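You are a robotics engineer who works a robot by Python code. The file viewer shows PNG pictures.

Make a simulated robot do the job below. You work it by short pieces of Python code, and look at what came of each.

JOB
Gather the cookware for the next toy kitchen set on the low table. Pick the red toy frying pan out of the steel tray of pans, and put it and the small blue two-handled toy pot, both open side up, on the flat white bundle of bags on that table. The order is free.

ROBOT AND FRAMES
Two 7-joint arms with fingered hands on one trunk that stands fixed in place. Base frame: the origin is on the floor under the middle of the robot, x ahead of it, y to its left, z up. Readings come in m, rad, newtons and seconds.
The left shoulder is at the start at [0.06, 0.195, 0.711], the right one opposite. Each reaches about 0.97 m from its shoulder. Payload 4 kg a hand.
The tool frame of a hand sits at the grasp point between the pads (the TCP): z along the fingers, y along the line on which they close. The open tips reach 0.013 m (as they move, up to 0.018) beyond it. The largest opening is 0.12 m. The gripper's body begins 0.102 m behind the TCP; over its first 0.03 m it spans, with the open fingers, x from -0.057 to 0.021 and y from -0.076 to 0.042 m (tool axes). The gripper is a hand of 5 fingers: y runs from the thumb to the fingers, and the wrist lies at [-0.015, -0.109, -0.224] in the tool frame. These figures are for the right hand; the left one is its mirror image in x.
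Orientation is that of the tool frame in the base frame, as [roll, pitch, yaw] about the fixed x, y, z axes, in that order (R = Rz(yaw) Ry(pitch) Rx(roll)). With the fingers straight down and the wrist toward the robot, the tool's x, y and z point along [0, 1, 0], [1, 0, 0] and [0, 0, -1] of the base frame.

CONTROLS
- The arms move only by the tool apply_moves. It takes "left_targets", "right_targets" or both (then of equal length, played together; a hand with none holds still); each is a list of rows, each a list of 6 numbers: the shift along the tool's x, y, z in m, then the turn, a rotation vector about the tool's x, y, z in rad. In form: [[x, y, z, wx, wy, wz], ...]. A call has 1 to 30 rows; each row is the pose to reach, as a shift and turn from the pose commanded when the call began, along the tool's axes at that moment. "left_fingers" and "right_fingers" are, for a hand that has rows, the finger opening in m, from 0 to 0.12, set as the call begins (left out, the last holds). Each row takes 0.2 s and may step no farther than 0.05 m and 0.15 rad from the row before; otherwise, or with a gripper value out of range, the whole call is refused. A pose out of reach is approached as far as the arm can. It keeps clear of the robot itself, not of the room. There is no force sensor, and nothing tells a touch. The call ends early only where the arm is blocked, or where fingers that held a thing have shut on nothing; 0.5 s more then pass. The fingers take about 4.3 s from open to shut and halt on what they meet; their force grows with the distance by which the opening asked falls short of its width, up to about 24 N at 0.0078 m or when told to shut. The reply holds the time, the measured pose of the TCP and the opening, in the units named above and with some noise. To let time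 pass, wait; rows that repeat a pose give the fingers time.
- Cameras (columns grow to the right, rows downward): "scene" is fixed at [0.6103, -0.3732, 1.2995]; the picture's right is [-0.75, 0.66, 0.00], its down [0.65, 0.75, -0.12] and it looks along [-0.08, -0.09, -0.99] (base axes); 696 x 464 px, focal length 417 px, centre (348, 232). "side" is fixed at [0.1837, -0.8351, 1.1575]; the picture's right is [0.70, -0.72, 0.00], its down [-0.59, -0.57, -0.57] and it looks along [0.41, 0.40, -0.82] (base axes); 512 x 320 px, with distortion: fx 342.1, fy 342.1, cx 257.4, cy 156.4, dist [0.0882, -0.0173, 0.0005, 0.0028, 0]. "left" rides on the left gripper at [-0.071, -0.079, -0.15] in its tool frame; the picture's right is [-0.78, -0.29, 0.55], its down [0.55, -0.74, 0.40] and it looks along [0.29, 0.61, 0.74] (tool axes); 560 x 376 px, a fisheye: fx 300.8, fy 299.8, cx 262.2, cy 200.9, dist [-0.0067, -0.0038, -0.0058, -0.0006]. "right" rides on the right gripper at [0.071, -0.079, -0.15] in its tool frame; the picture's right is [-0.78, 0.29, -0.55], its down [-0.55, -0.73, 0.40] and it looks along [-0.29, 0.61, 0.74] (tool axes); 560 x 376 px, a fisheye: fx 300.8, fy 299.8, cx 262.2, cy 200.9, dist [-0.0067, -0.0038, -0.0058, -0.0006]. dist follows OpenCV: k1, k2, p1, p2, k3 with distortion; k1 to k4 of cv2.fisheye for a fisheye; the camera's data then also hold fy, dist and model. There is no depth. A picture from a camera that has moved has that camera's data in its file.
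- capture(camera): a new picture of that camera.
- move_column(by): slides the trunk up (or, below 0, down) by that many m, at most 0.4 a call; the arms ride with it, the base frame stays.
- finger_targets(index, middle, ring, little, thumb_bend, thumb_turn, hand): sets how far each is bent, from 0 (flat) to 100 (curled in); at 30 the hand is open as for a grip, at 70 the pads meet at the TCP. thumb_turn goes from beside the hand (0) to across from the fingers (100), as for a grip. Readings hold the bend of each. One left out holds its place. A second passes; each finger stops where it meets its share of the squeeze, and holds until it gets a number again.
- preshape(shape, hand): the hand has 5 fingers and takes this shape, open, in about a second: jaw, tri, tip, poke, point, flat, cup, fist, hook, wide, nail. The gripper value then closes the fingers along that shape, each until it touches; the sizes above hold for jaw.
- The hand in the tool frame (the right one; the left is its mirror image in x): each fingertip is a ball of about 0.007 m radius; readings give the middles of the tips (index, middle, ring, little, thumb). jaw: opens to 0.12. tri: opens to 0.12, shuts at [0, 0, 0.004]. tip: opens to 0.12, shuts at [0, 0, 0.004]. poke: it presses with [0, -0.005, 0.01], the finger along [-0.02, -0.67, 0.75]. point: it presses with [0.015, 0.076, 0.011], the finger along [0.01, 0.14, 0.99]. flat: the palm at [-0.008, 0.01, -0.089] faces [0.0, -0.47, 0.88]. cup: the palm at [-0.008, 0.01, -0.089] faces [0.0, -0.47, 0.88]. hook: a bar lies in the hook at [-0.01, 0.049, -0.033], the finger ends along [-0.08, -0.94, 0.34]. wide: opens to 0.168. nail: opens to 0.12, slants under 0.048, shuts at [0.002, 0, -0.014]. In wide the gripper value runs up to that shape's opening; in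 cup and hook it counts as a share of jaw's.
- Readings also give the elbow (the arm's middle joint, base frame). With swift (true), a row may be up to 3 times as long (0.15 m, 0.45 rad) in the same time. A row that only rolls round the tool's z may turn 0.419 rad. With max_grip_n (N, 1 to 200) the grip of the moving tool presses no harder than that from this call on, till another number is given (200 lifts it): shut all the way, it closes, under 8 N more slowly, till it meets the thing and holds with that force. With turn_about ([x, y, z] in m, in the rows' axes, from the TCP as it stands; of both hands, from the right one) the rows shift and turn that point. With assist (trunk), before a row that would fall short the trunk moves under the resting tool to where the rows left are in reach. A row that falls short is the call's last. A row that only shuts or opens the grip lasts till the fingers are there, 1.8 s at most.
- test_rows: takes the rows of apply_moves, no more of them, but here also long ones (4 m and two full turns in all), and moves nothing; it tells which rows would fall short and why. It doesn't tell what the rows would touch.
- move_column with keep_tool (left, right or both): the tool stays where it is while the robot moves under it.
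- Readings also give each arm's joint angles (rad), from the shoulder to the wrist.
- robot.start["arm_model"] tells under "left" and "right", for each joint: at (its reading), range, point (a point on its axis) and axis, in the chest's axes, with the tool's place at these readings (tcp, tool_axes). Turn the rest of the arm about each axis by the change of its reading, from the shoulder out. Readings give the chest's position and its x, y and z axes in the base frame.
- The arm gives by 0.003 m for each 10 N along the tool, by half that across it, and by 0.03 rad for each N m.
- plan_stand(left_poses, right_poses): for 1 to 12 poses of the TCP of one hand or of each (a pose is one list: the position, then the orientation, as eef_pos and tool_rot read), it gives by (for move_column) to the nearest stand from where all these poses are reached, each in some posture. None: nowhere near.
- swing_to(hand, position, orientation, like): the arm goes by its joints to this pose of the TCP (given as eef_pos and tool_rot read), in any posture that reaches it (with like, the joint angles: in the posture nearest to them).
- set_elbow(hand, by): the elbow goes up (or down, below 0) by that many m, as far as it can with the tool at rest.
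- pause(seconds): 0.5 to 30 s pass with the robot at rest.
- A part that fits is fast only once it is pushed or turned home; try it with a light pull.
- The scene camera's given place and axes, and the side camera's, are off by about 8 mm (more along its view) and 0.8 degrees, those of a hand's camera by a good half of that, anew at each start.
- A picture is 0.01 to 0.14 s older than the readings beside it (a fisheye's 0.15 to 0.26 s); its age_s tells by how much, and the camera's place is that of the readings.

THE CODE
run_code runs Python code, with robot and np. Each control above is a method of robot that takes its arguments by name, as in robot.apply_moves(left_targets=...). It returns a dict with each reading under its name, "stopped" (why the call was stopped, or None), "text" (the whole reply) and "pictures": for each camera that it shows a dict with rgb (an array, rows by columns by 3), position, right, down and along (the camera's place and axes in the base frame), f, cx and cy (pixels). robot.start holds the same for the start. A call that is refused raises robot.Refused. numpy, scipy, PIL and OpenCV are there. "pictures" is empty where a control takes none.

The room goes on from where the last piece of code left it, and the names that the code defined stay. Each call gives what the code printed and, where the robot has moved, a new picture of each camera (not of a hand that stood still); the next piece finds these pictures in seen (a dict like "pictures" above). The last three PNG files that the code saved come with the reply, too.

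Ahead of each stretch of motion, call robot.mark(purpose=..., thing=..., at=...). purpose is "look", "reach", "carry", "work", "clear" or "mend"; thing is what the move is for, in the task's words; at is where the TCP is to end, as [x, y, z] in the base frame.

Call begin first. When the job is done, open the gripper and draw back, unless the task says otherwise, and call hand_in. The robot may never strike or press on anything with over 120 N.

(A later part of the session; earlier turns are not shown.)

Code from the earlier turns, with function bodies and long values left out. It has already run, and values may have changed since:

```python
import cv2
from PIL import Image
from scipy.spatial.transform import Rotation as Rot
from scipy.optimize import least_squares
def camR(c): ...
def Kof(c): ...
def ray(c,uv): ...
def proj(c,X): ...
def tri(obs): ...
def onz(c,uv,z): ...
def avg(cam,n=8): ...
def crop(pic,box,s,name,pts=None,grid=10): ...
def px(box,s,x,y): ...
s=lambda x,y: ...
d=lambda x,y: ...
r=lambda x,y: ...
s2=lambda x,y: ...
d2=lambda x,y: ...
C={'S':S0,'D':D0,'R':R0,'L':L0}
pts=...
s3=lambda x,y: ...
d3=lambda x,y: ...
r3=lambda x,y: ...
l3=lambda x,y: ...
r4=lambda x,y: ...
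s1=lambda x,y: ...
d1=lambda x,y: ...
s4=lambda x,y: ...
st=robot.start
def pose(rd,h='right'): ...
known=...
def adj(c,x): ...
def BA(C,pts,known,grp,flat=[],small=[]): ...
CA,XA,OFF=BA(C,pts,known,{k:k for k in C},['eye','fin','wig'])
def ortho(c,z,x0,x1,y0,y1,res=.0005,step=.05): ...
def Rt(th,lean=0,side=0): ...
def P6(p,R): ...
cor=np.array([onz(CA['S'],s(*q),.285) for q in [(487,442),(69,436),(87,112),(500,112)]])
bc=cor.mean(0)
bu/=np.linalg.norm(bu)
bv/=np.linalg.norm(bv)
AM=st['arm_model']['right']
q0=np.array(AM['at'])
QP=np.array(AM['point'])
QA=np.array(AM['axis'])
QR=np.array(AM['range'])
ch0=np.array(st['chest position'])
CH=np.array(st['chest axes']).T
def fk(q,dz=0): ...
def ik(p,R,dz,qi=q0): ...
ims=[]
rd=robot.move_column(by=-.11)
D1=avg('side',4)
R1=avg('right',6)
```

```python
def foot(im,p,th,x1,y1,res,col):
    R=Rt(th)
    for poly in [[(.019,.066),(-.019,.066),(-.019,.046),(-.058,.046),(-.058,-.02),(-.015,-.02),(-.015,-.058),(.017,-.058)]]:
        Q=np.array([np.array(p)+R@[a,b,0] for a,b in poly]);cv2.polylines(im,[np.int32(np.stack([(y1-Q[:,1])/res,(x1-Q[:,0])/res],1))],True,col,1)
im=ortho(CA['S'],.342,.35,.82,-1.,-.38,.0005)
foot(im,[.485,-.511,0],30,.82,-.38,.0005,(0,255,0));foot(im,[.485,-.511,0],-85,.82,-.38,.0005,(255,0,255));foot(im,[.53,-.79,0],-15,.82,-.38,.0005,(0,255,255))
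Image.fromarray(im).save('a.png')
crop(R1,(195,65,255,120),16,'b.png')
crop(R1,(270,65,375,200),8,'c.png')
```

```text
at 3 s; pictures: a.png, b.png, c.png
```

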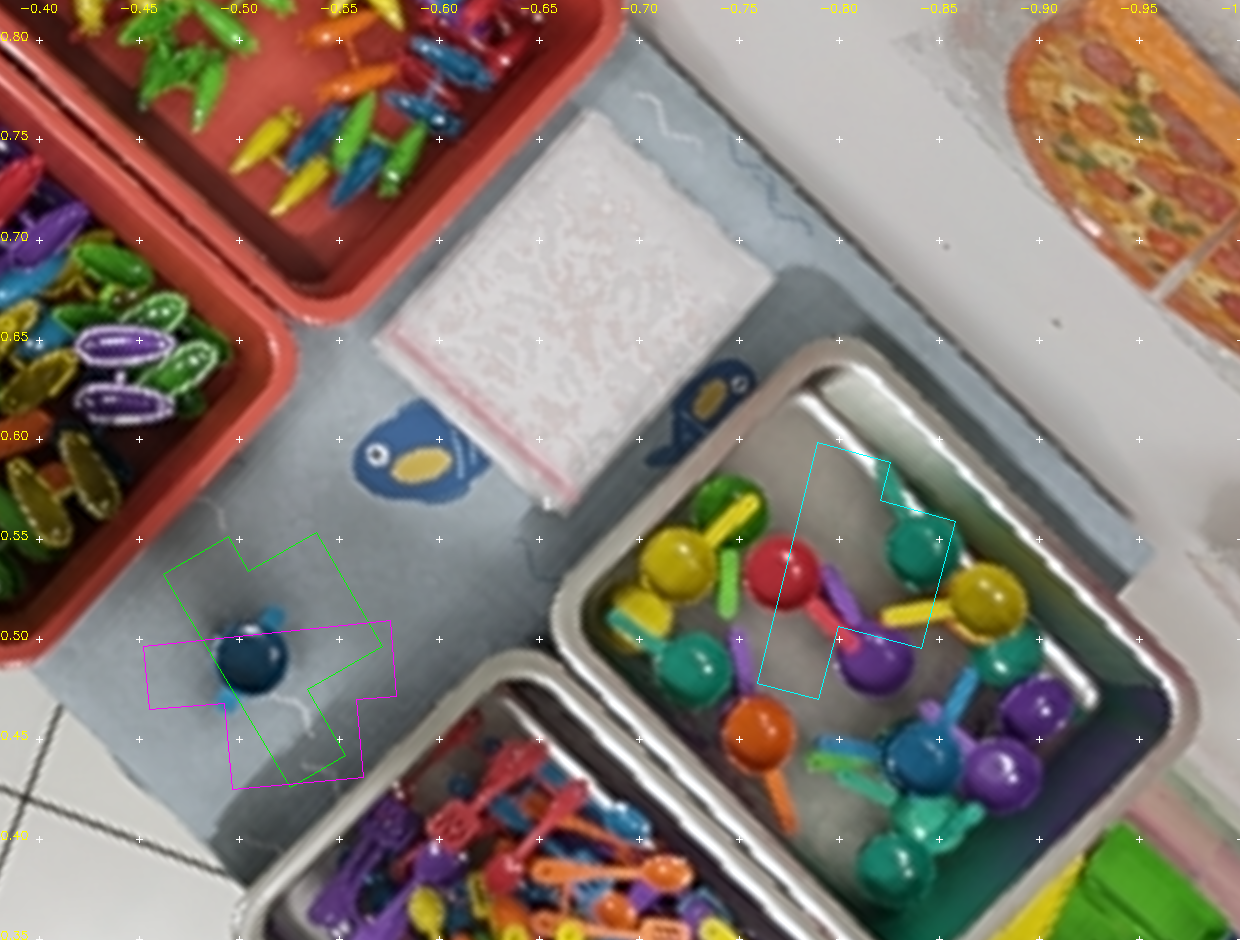

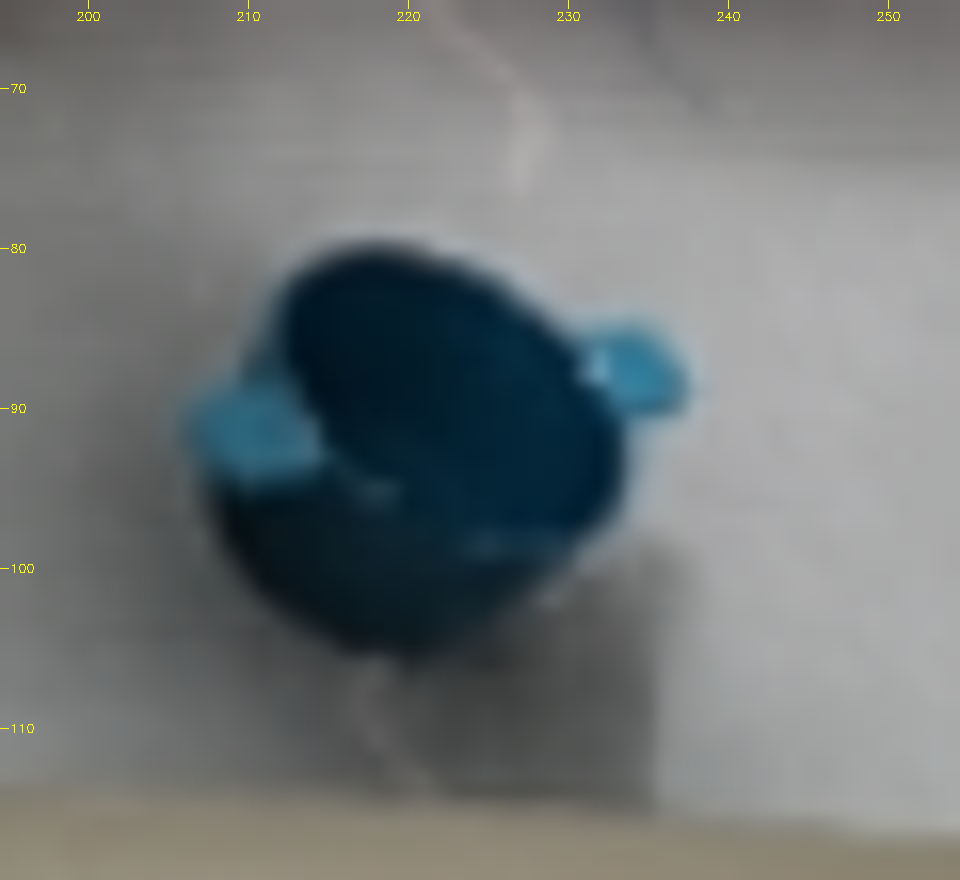

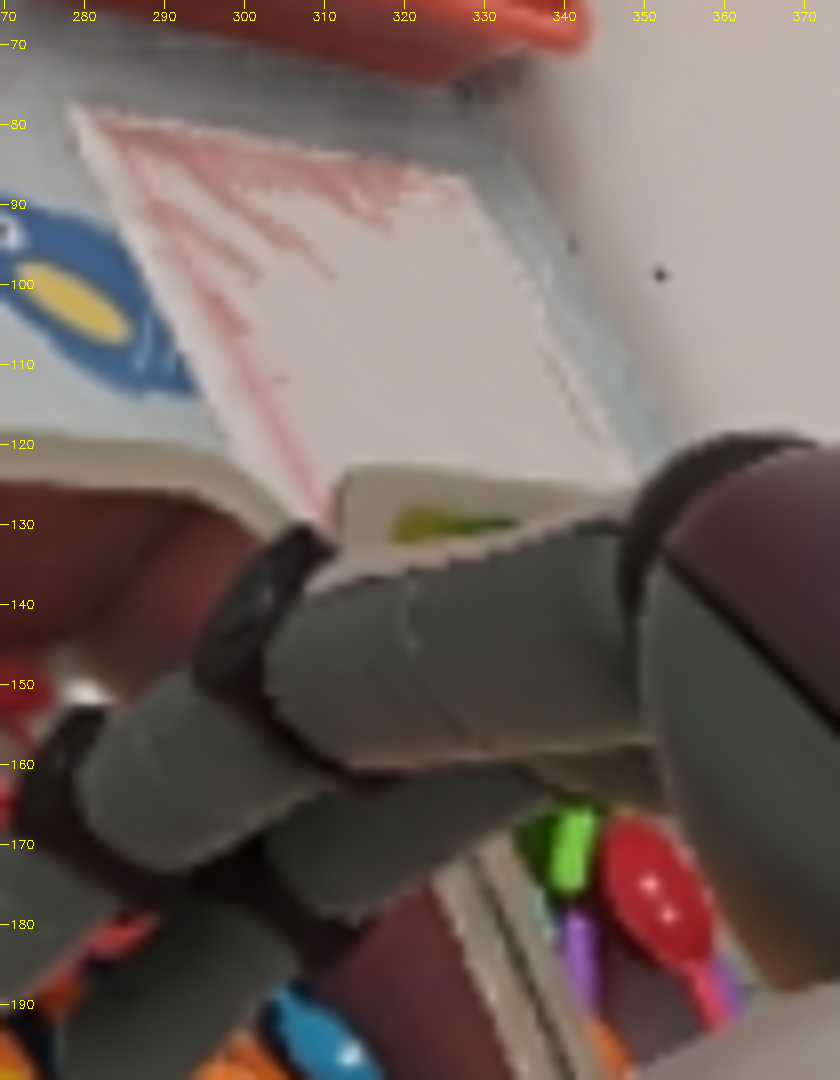

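```python
from scipy.spatial.transform import Slerp
from scipy.special import comb
cmd=[np.array([.1938,-.5955,.4347]),Rt(0)]
def brief(rd):
    p,R=pose(rd)
    print('t',rd['t'],'stopped',rd['stopped'],'p',p,'err',(p-cmd[0]).round(4),Rot.from_matrix(cmd[1].T@R).as_rotvec().round(4),'w',rd['right_width'])
    print(' tips',rd['right_fingertips'],'bend',rd['right_bend'],'q',rd['right_joint angles'],'chest',rd['chest position'])
def rows_of(ps,Rs):
    return [list(map(float,np.r_[cmd[1].T@(p-cmd[0]),Rot.from_matrix(cmd[1].T@R).as_rotvec()])) for p,R in zip(ps,Rs)]
def path(ctrl,R1,n,r0=0,r1=1,ease=True):
    Cp=np.array([cmd[0]]+[np.array(c,float) for c in ctrl]);m=len(Cp)-1
    T=np.linspace(0,1,400);B=sum(comb(m,i)*(T**i*(1-T)**(m-i))[:,None]*Cp[i] for i in range(m+1))
    L=np.r_[0,np.cumsum(np.linalg.norm(np.diff(B,axis=0),axis=1)+1e-12)];L/=L[-1]
    t=np.arange(1,n+1)/n;u=(.25*t+.75*(3*t**2-2*t**3)) if ease else t
    ps=np.stack([np.interp(u,L,B[:,k]) for k in range(3)],1)
    Rs=Slerp([0,1],Rot.from_matrix([cmd[1],R1]))(np.clip((u-r0)/(r1-r0),0,1)).as_matrix()
    return ps,Rs
def go(pr,test=False,**kw):
    ps,Rs=pr;rows=rows_of(ps,Rs)
    if test: print(robot.test_rows(right_targets=rows)['text']);return
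    rd=robot.apply_moves(right_targets=rows,**kw)
    if rd['stopped']: print(rd['text']);cmd[:]=pose(rd)
    else: cmd[:]=[ps[-1].copy(),Rs[-1].copy()]
    brief(rd);return rd
pr=path([[.44,-.525,.43],[.485,-.511,.41],[.485,-.511,.345]],Rt(35,3),12,0,.85)
go(pr,True)
rd=go(pr,right_fingers=.06)
S2=avg('scene',4);D2=avg('side',4);R2=avg('right',6)
crop(R2,(120,100,400,376),4,'a.png',grid=20)
crop(D2,(190,140,300,240),9,'b.png')
```

```text
every row is in reach
right fingertips at the last pose, as now bent (base frame): [[0.534, -0.465, 0.343], [0.545, -0.48, 0.343], [0.486, -0.538, 0.41], [0.494, -0.55, 0.417], [0.43, -0.549, 0.34]]
t 6.3 stopped None p [ 0.4845 -0.511   0.3445] err [-0.0005  0.     -0.0005] [0.0058 0.001  0.0007] w 0.0587
 tips [[0.0086, 0.0365, 0.0042], [-0.0088, 0.0366, 0.0057], [-0.0231, -0.0098, -0.0651], [-0.0375, -0.0107, -0.0736], [0.0, -0.0386, 0.0042]] bend [50.0, 50.0, 95.0, 96.0, 51.0, 100.0] q [0.894, 0.508, 0.192, 1.627, 0.52, 0.716, -1.798] chest [0.0006, -0.0014, 0.6016]
at 6 s; pictures: scene, right, side, a.png, b.png
```

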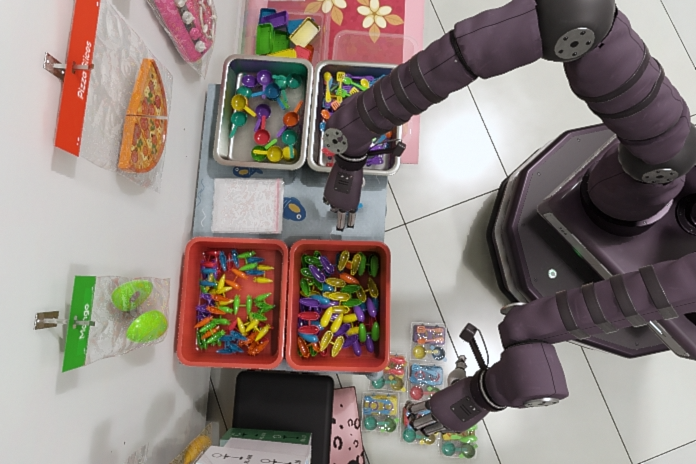

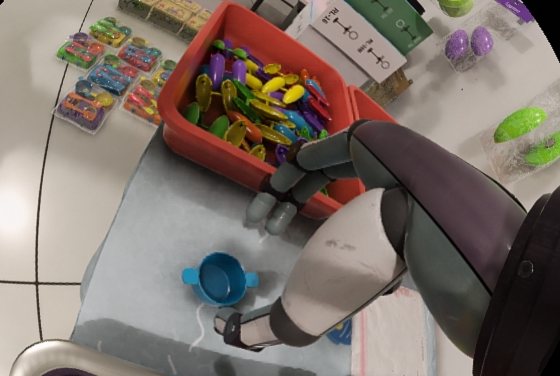

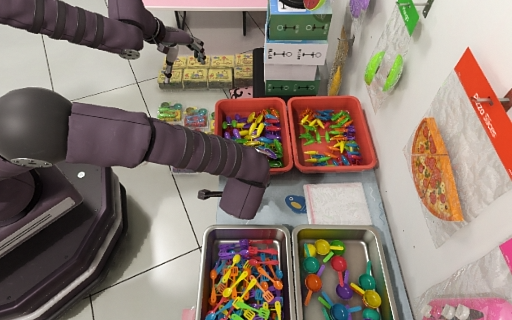

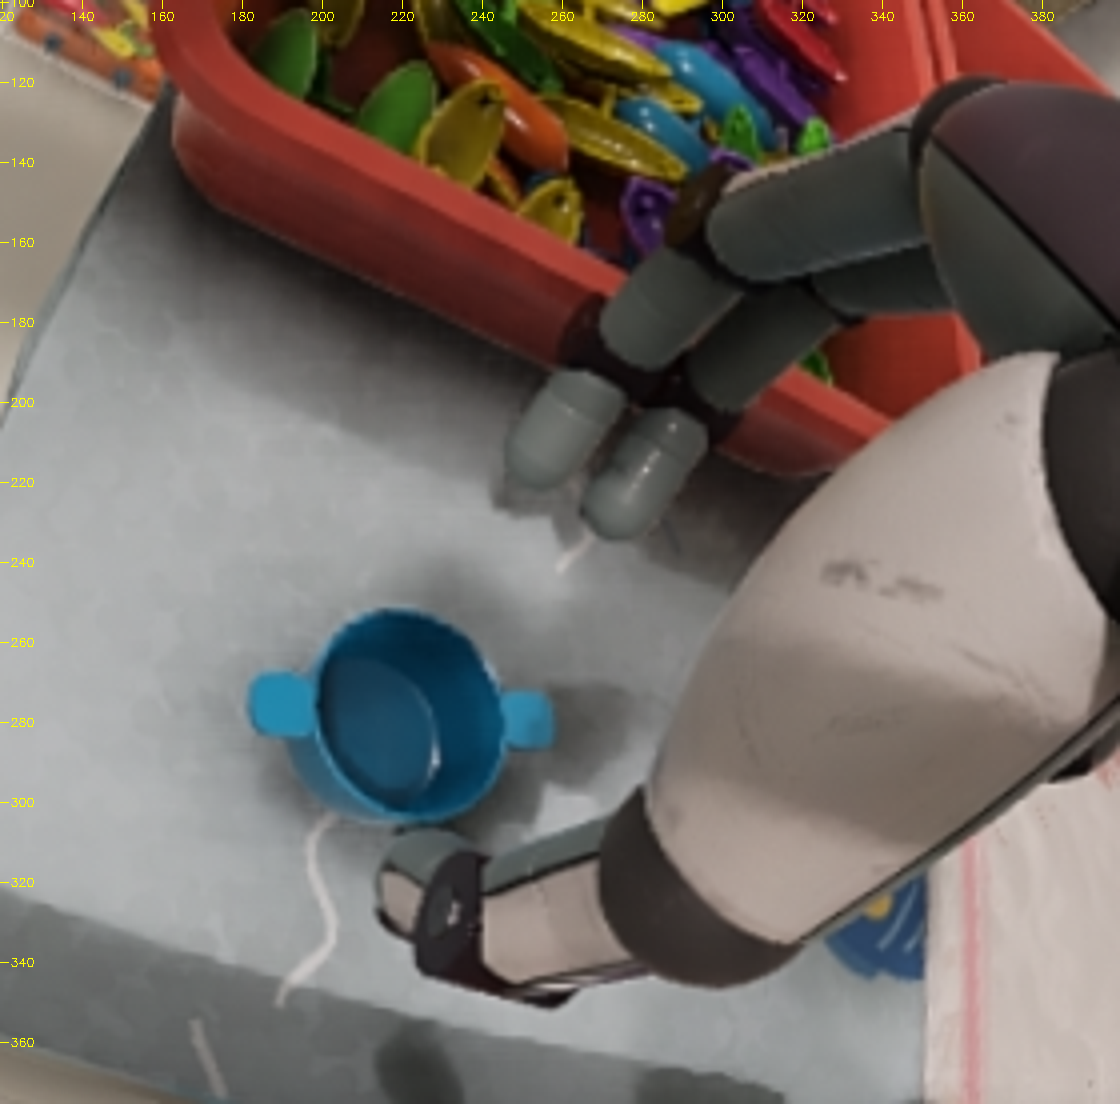

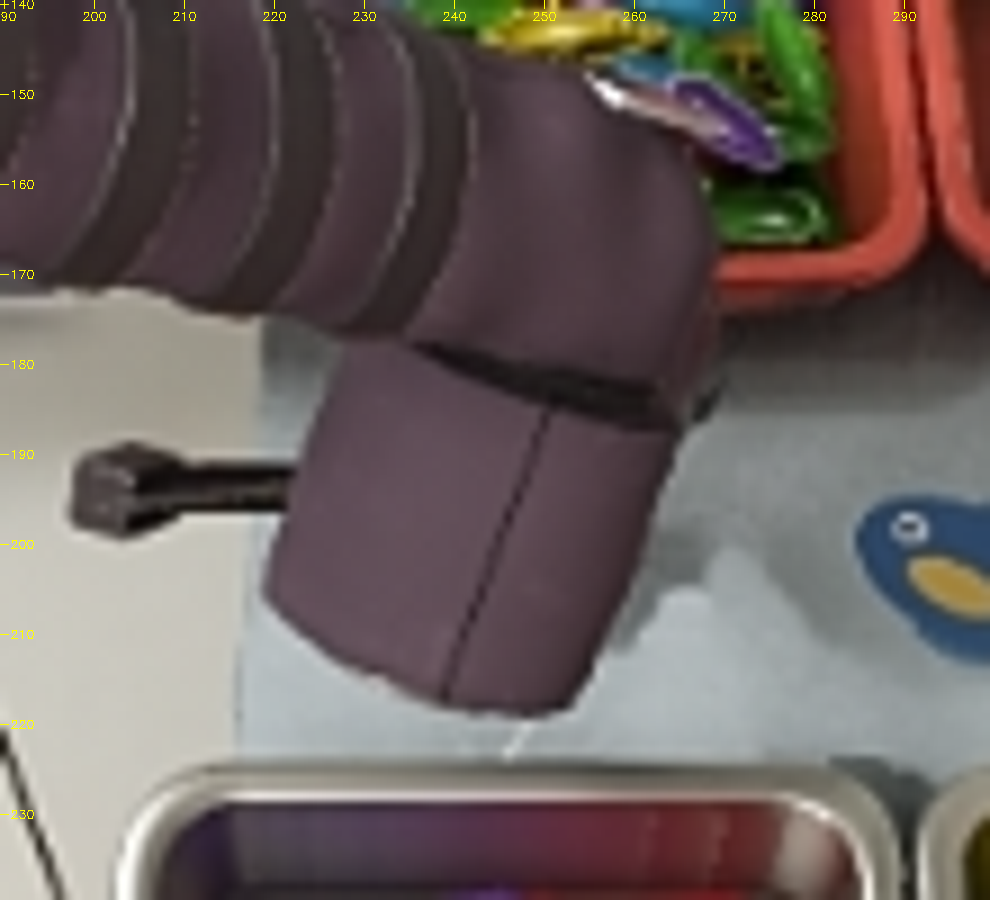

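```python
r5=lambda x,y:px((120,100),4,x,y); r6=lambda x,y:px((195,65),16,x,y); r7=lambda x,y:px((270,65),8,x,y)
C['R1']=R1;C['R2']=R2
pts['h1'].update(R1=r6(254,433),R2=r5(283,704));pts['h2'].update(R1=r6(637,371),R2=r5(529,720))
pts['wig'].update(R2=r5(331,940));pts['fin'].update(R1=r7(74,303));pts['b1'].update(R1=r7(69,104));pts['b2'].update(R1=r7(466,177))
pts['red'].update(R1=r7(660,890));pts['greentip'].update(R1=r7(568,880))
p2,Rm2=pose(rd);t2=p2+np.array(rd['right_fingertips'])@Rm2.T
print(proj(adj(R2,OFF['R']),t2[[0,1,4]]),r5(545,448),r5(621,501),r5(425,880))
crop(R2,(40,10,180,140),8,'a.png',pts=proj(adj(R2,OFF['R']),[XA[k] for k in XA if k[0]=='k']))
for k in ['h1','h2','wig','red']:
    print(k,[(c,(proj(adj(C[c],OFF['R']),XA[k])[0]-pts[k][c]).round(1)) for c in ['R1','R2'] if c in pts[k]])
```

```text
[[251.06052372 214.42965809]
 [269.52659229 228.26489954]
 [222.38679929 320.94499972]] [255.75 211.5 ] [274.75 224.75] [225.75 319.5 ]
h1 [('R1', array([-1.9, -0.8])), ('R2', array([-5. ,  0.2]))]
h2 [('R1', array([-1. , -1.1])), ('R2', array([-4.3,  0.7]))]
wig [('R2', array([-4.3, -1.2]))]
red [('R1', array([-0.6, -0.3]))]
at 6 s; pictures: a.png
```

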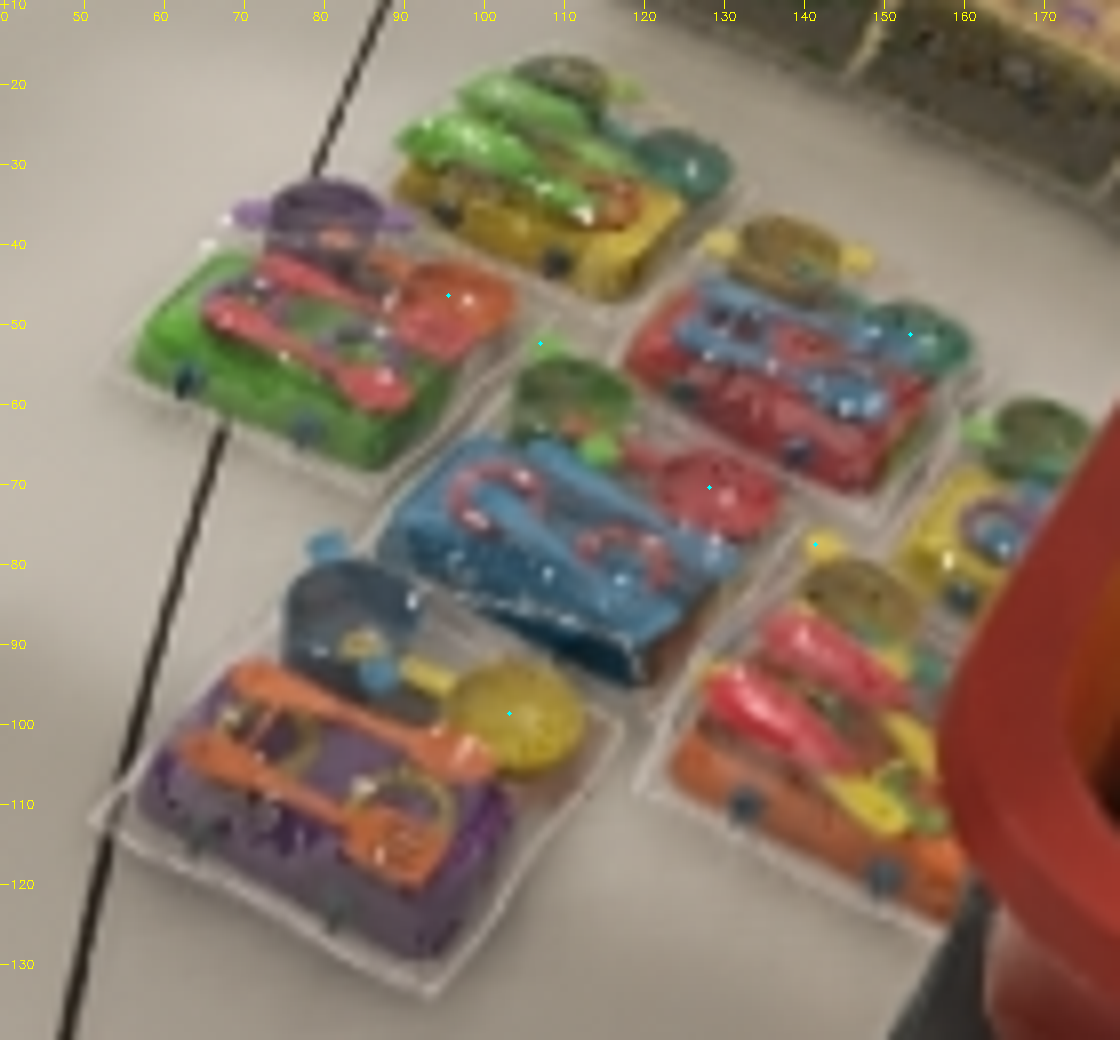

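```python
r8=lambda x,y:px((40,10),8,x,y)
pts['kgh']['R2']=r8(544,343);pts['kyh']['R2']=r8(821,545);pts['kyel']['R2']=r8(515,715);pts['kred']['R2']=r8(717,491)
known2=[(c,X,u,6. if c=='R' else 2.) for c,X,u,sg in known]+[('R2',t2[0],r5(545,448),5.),('R2',t2[1],r5(621,501),5.),('R2',t2[4],r5(425,880),5.)]
grp={k:k[0] for k in C}
CA,XA,OFF=BA(C,pts,known2,grp,['eye','fin','wig'],small=['R','R1','R2'])
for k in list(XA)[:15]: print(k,XA[k].round(4),[np.round(proj(CA[c],XA[k])[0]-u,1).tolist() for c,u in pts[k].items()])
def circ(c,r,n=40):
    a=np.linspace(0,2*np.pi,n,endpoint=False);return np.array(c)+r*np.stack([np.cos(a),np.sin(a),0*a],1)
pc=(XA['h1']+XA['h2'])/2;zt=XA['eye'][2];print(pc,zt)
crop(R2,(170,235,280,345),9,'a.png',pts=np.r_[proj(CA['R2'],circ(pc+[0,0,.001],.0195)),proj(CA['R2'],circ([pc[0],pc[1],zt],.016))])
print(proj(CA['R2'],t2[[0,1,4]]))
# floor check: tile crossing
print(tri([(CA['R1'],px((0,0),2,181,385)),(CA['R2'],np.array([38.,283.]))]))
```

```text
rms 0.4062362189204425
{'D': [-0.0012, -0.0017, -0.0028, 0.003, 0.0067, -0.0065], 'L': [-0.0003, -0.0016, -0.0025, 0.0026, -0.0004, 0.001], 'R': [0.0018, 0.001, -0.0004, 0.0, 0.0043, -0.0033], 'S': [-0.0001, -0.0017, 0.0079, 0.0048, -0.0013, 0.0115]}
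eye [ 0.5921 -0.5807  0.2822] [[-0.1, 0.1], [-0.1, -0.1], [0.0, 0.2]]
fin [ 0.586  -0.6048  0.282 ] [[0.1, -0.1], [-0.1, -0.1], [-0.0, -0.1], [0.2, -0.0]]
h1 [ 0.464  -0.4989  0.3029] [[-0.0, -0.0], [0.1, -0.2], [0.3, -0.1], [-0.2, -0.0], [-0.1, 0.1]]
h2 [ 0.5081 -0.5236  0.3032] [[-0.2, 0.1], [0.0, -0.1], [-0.1, -0.0], [0.1, -0.2], [-0.1, 0.1]]
b1 [ 0.6514 -0.5781  0.2862] [[-0.2, -0.3], [0.1, -0.0], [-0.2, -0.1], [-0.1, -0.1]]
b2 [ 0.7769 -0.6924  0.2852] [[-0.1, -0.0], [-0.2, -0.2], [0.3, 0.2], [-0.2, 0.0]]
wig [ 0.4581 -0.5415  0.2823] [[-0.3, -0.4], [-0.0, 0.2], [-0.1, 0.2], [0.0, -0.2]]
red [ 0.5302 -0.7892  0.2977] [[-0.1, 0.1], [-0.1, -0.2], [0.1, 0.2]]
redtip [ 0.4918 -0.8272  0.2979] [[0.1, 0.0], [0.1, -0.0]]
greentip [ 0.5106 -0.7609  0.2973] [[-0.0, -0.1], [0.0, 0.3], [-0.1, -0.2]]
yeltip [ 0.5681 -0.7735  0.2991] [[0.1, 0.0], [0.1, -0.0]]
yel2tip [ 0.5082 -0.8406  0.3065] [[-0.2, -0.0], [-0.2, 0.0]]
orange [ 0.447  -0.7743  0.3039] [[-0.0, -0.0], [-0.0, 0.0]]
purtip [ 0.4976 -0.7662  0.2969] [[-0.0, -0.0], [-0.0, 0.0]]
teal [ 0.4799 -0.7435  0.2968] [[0.2, 0.0], [0.2, -0.0]]
[ 0.48600688 -0.51122133  0.30308895] 0.28220386020464244
[[254.58877823 213.7788691 ]
 [272.97577604 227.61877857]
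 [226.98994458 320.62336717]]
(array([ 0.35753512, -0.3990417 ,  0.0014484 ]), [array([0.2, 0.2]), array([-0.1, -0.3])])
at 6 s; pictures: a.png
```

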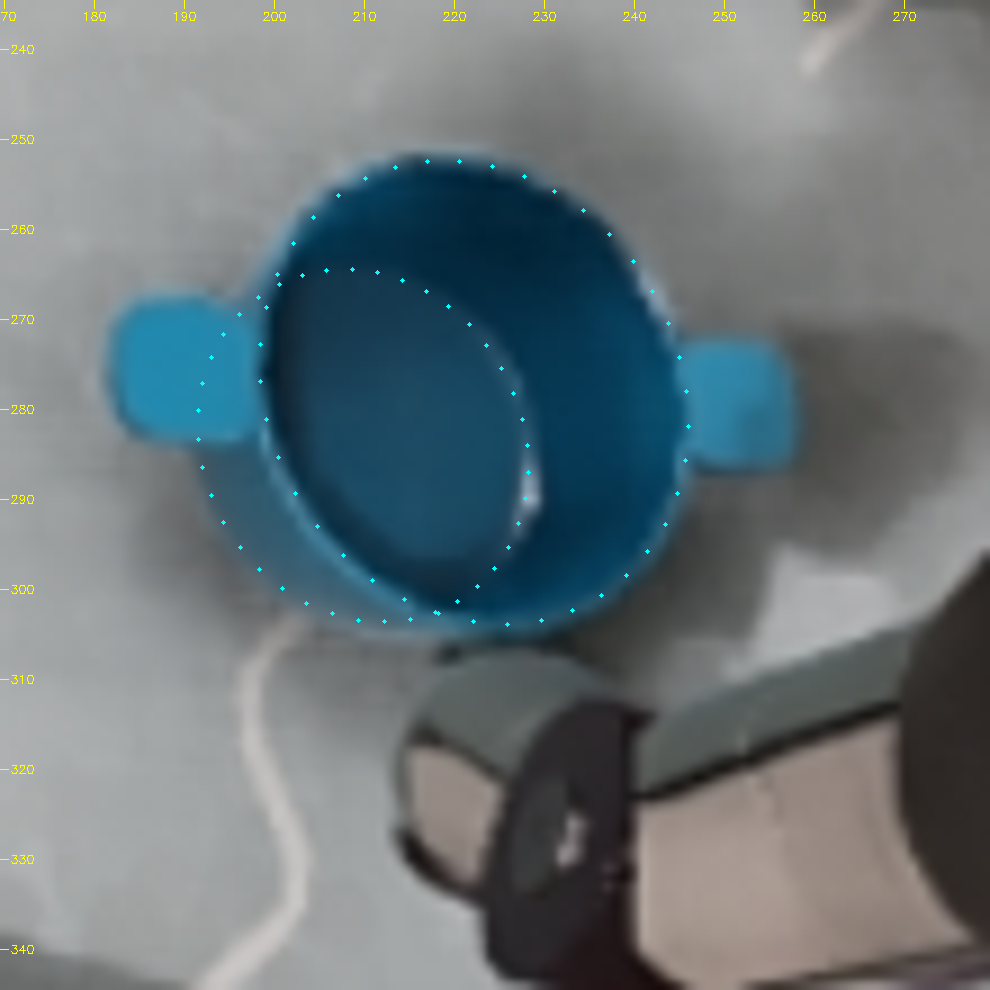

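```python
robot.mark(purpose='reach',thing='small blue two-handled toy pot',at=[.4862,-.5112,.301])
rd=go(path([[.4862,-.5112,.301]],Rt(35,3),5),right_fingers=.052)
R3=avg('right',3)
rd=go(([cmd[0]],[cmd[1]]),right_fingers=0.,max_grip_n=5)
print(rd['text'])
R4=avg('right',4)
crop(R3,(180,180,320,340),6,'a.png');crop(R4,(180,180,320,340),6,'b.png')
```

```text
t 7.9 stopped None p [ 0.4859 -0.5108  0.3005] err [-0.0003  0.0004 -0.0005] [0.0058 0.001  0.0007] w 0.052
 tips [[0.0084, 0.0333, 0.0045], [-0.0092, 0.0333, 0.0053], [-0.0228, -0.0104, -0.0664], [-0.0375, -0.0107, -0.0736], [0.0003, -0.0323, 0.0033]] bend [53.0, 53.0, 95.0, 96.0, 52.0, 100.0] q [0.922, 0.606, 0.208, 1.6, 0.534, 0.663, -1.859] chest [0.0006, -0.0015, 0.6016]
t 9.5 stopped None p [ 0.4858 -0.5109  0.3004] err [-0.0004  0.0003 -0.0006] [0.0058 0.001  0.0007] w 0.0313
 tips [[0.0089, 0.0192, 0.005], [-0.0082, 0.0213, 0.0048], [-0.0226, -0.0094, -0.0727], [-0.0374, -0.009, -0.0779], [0.0011, -0.0272, 0.004]] bend [61.0, 61.0, 99.0, 99.0, 59.0, 100.0] q [0.922, 0.606, 0.208, 1.6, 0.534, 0.663, -1.859] chest [0.0006, -0.0015, 0.6016]
t: 9.5
left_eef_pos: [0.6088, -0.1233, 0.4644]
left_tool_rot: [-3.141, -0.001, 1.572]
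left_width: 0.1196
left_shape: jaw
left_bend: [30.0, 30.0, 30.0, 30.0, 30.0, 97.0]
left_fingertips: [[-0.0062, 0.0672, 0.0045], [0.0111, 0.0668, 0.0049], [0.0282, 0.0673, -0.0004], [0.0435, 0.0698, -0.0178], [-0.0007, -0.0672, 0.0022]]
left_joint angles: [-1.274, 1.066, -0.806, 1.646, -0.026, 0.379, 0.791]
left_elbow: [0.1785, -0.0362, 0.8438]
right_eef_pos: [0.4858, -0.5109, 0.3004]
right_tool_rot: [3.095, -0.001, 2.181]
right_width: 0.0313
right_shape: tri
right_bend: [61.0, 61.0, 99.0, 99.0, 59.0, 100.0]
right_fingertips: [[0.0089, 0.0192, 0.005], [-0.0082, 0.0213, 0.0048], [-0.0226, -0.0094, -0.0727], [-0.0374, -0.009, -0.0779], [0.0011, -0.0272, 0.004]]
right_joint angles: [0.922, 0.606, 0.208, 1.6, 0.534, 0.663, -1.859]
right_elbow: [0.2046, -0.453, 0.7896]
right joints allow a turn about the tool's z of: [6.283, -2.618]
trunk travel left (down, up): [-0.023, 0.567]
chest position: [0.0006, -0.0015, 0.6016]
chest axes: [[1.0, 0.0, -0.0017], [0.0, 1.0, 0.0021], [0.0017, -0.0021, 1.0]]
at 10 s; pictures: scene, right, side, a.png, b.png
```

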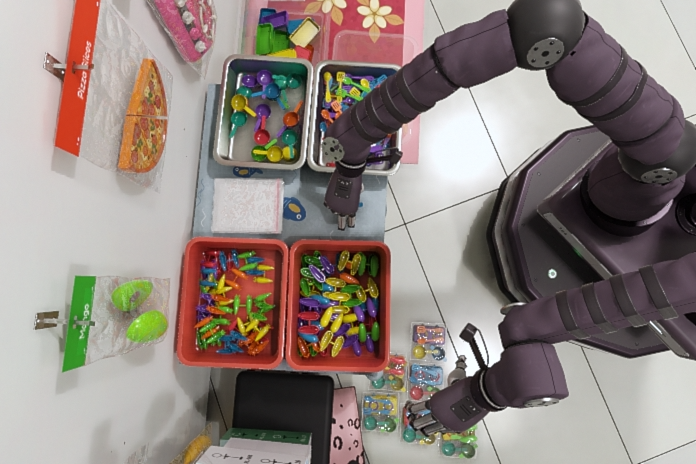

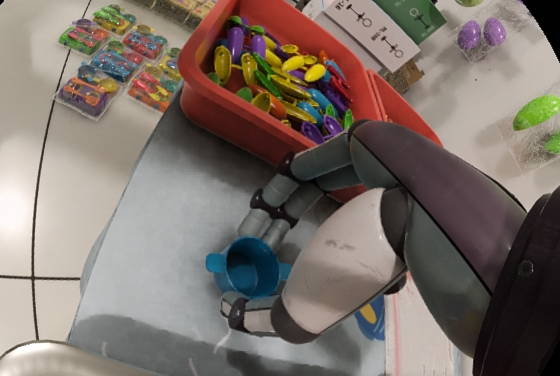

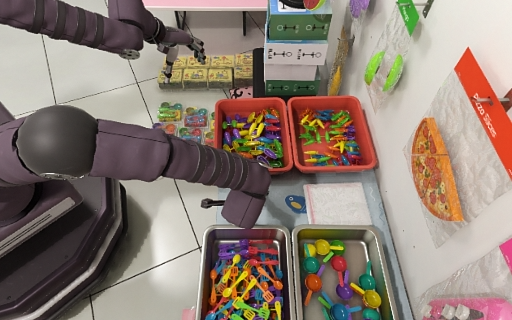

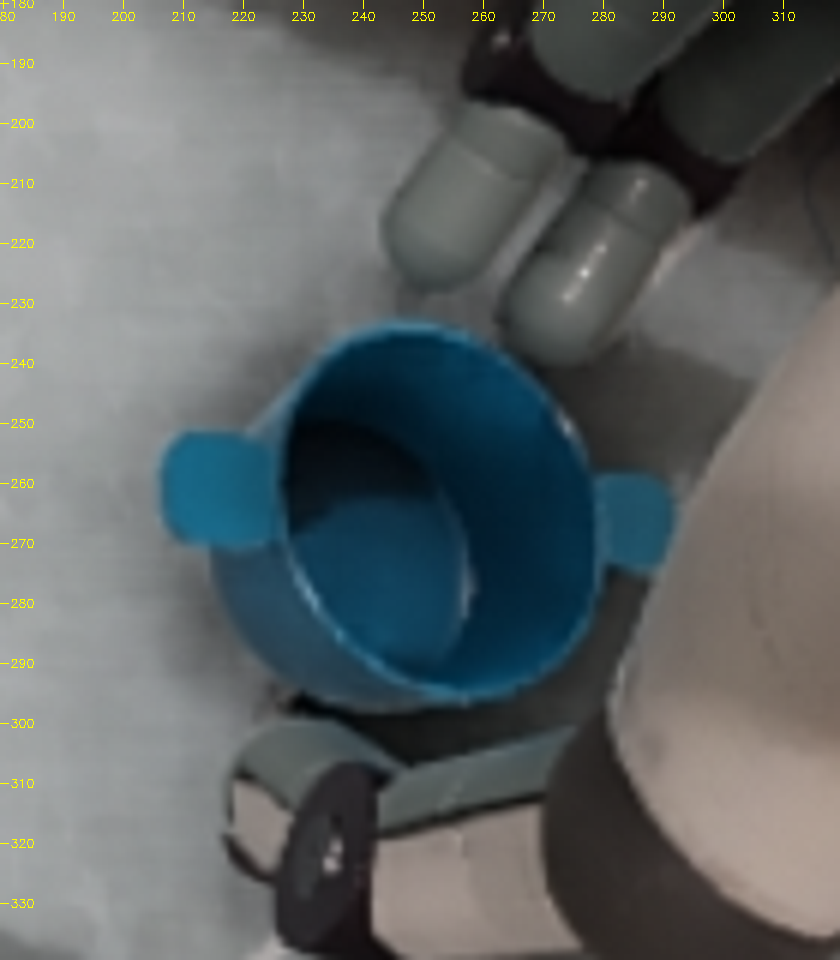

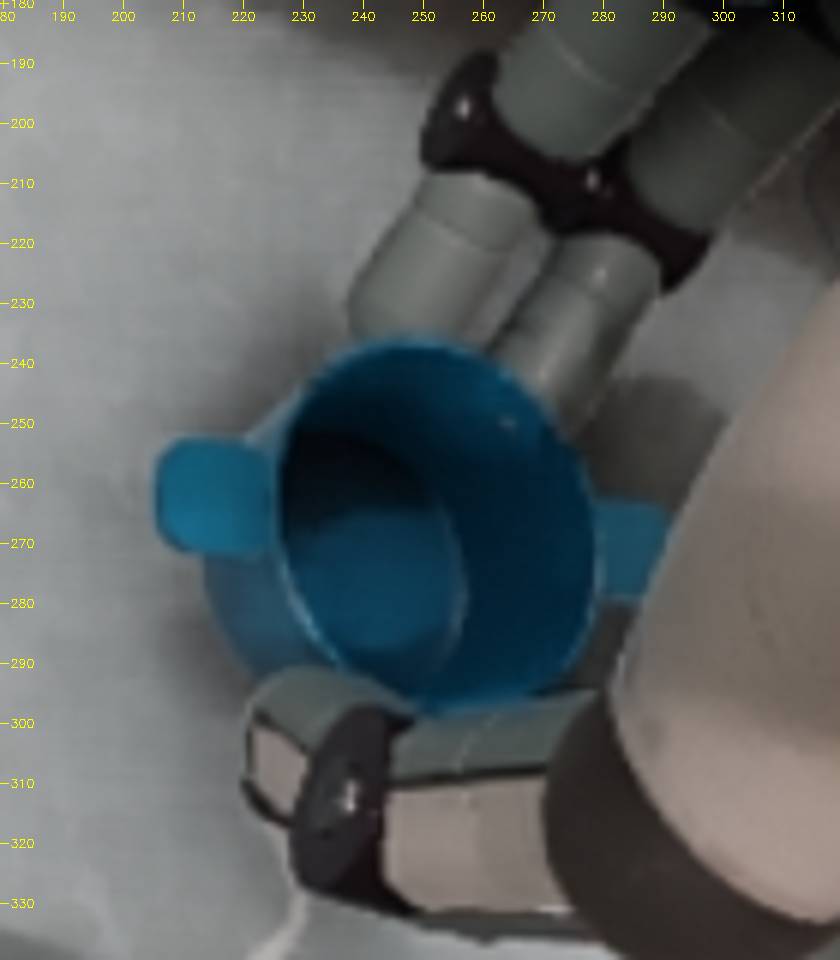

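```python
cor=np.array([onz(CA['S'],s(*q),.286) for q in [(487,442),(69,436),(87,112),(500,112)]]);bc=cor.mean(0);print(bc)
B=lambda u,v,z:np.r_[(bc+u*bu+v*bv)[:2],z]
qn=np.array(rd['right_joint angles'])
for u,v,th,ln in [(.028,-.005,-38,3),(.028,-.005,-38,5),(.02,-.005,-38,3),(.01,0,-20,3),(-.045,.012,0,3)]:
    for z in [.305,.39]:
        p=B(u,v,z);q,e=ik(p,Rt(th,ln),-.108,qn)
        print(u,v,th,ln,z,q.round(2),round(e,2),robot.test_rows(right_targets=rows_of([p],[Rt(th,ln)]))['text'].split('\nright fingertips')[0])
```

```text
[ 0.66814687 -0.6845387   0.286     ]
0.028 -0.005 -38 3 0.305 [ 0.47  1.22 -0.55  0.6   0.28  0.47 -0.05] 0.0 every row is in reach
0.028 -0.005 -38 3 0.39 [ 0.41  1.07 -0.56  0.66  0.25  0.56 -0.04] 0.0 every row is in reach
0.028 -0.005 -38 5 0.305 [ 0.44  1.2  -0.59  0.66  0.38  0.41 -0.11] 0.0 every row is in reach
0.028 -0.005 -38 5 0.39 [ 0.38  1.06 -0.61  0.73  0.33  0.5  -0.09] 0.0 every row is in reach
0.02 -0.005 -38 3 0.305 [ 0.43  1.19 -0.59  0.68  0.36  0.44 -0.1 ] 0.0 every row is in reach
0.02 -0.005 -38 3 0.39 [ 0.37  1.05 -0.61  0.73  0.31  0.53 -0.08] 0.0 every row is in reach
0.01 0 -20 3 0.305 [ 0.58  1.12 -0.24  0.65  0.32  0.52 -0.57] 0.0 every row is in reach
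0.01 0 -20 3 0.39 [ 0.53  0.98 -0.27  0.71  0.29  0.61 -0.51] 0.0 every row is in reach
-0.045 0.012 0 3 0.305 [ 0.68  0.97 -0.03  0.88  0.42  0.59 -1.09] 0.0 every row is in reach
-0.045 0.012 0 3 0.39 [ 0.63  0.82 -0.06  0.93  0.37  0.67 -0.99] 0.0 every row is in reach
at 10 s; pictures: scene, side
```

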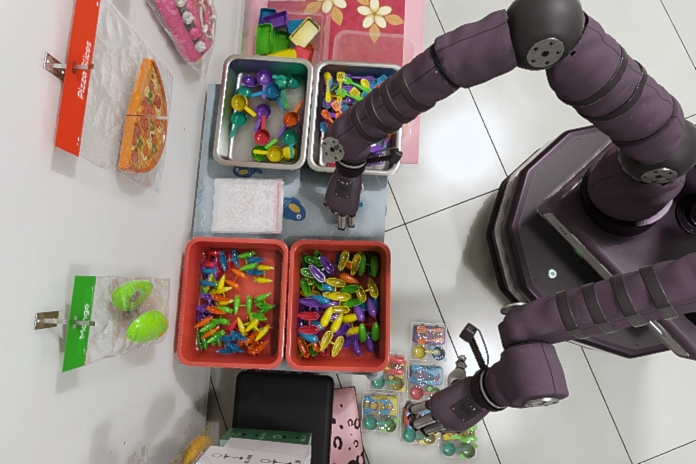

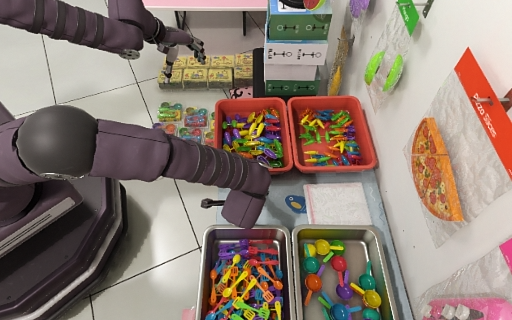

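```python
pp=B(.028,-.002,.305)
robot.mark(purpose='carry',thing='small blue two-handled toy pot',at=pp.tolist())
pr=path([cmd[0]+[0,0,.09],cmd[0]+[.03,-.025,.10],B(.02,-.002,.39),B(.028,-.002,.322)],Rt(-38,3),18,.08,.92)
go(pr,True)
rd=go(pr)
R5=avg('right',6);S5=avg('scene',4);D5=avg('side',4)
crop(R5,(80,100,400,376),4,'a.png',grid=20);crop(S5,(200,160,310,250),10,'b.png');crop(D5,(280,160,390,240),10,'c.png')
```

```text
every row is in reach
right fingertips at the last pose, as now bent (base frame): [[0.709, -0.71, 0.318], [0.699, -0.724, 0.318], [0.663, -0.715, 0.394], [0.653, -0.725, 0.399], [0.666, -0.687, 0.316]]
t 13.7 stopped None p [ 0.6876 -0.7048  0.3212] err [ 0.     -0.     -0.0008] [-0.0002  0.002   0.0007] w 0.0313
 tips [[0.0089, 0.0192, 0.005], [-0.0082, 0.0213, 0.0048], [-0.0232, -0.0067, -0.0756], [-0.0371, -0.0082, -0.0821], [0.0011, -0.0272, 0.004]] bend [61.0, 61.0, 100.0, 100.0, 59.0, 100.0] q [0.433, 1.173, -0.576, 0.648, 0.314, 0.476, -0.068] chest [0.0007, -0.0014, 0.6014]
at 14 s; pictures: scene, right, side, a.png, b.png, c.png
```

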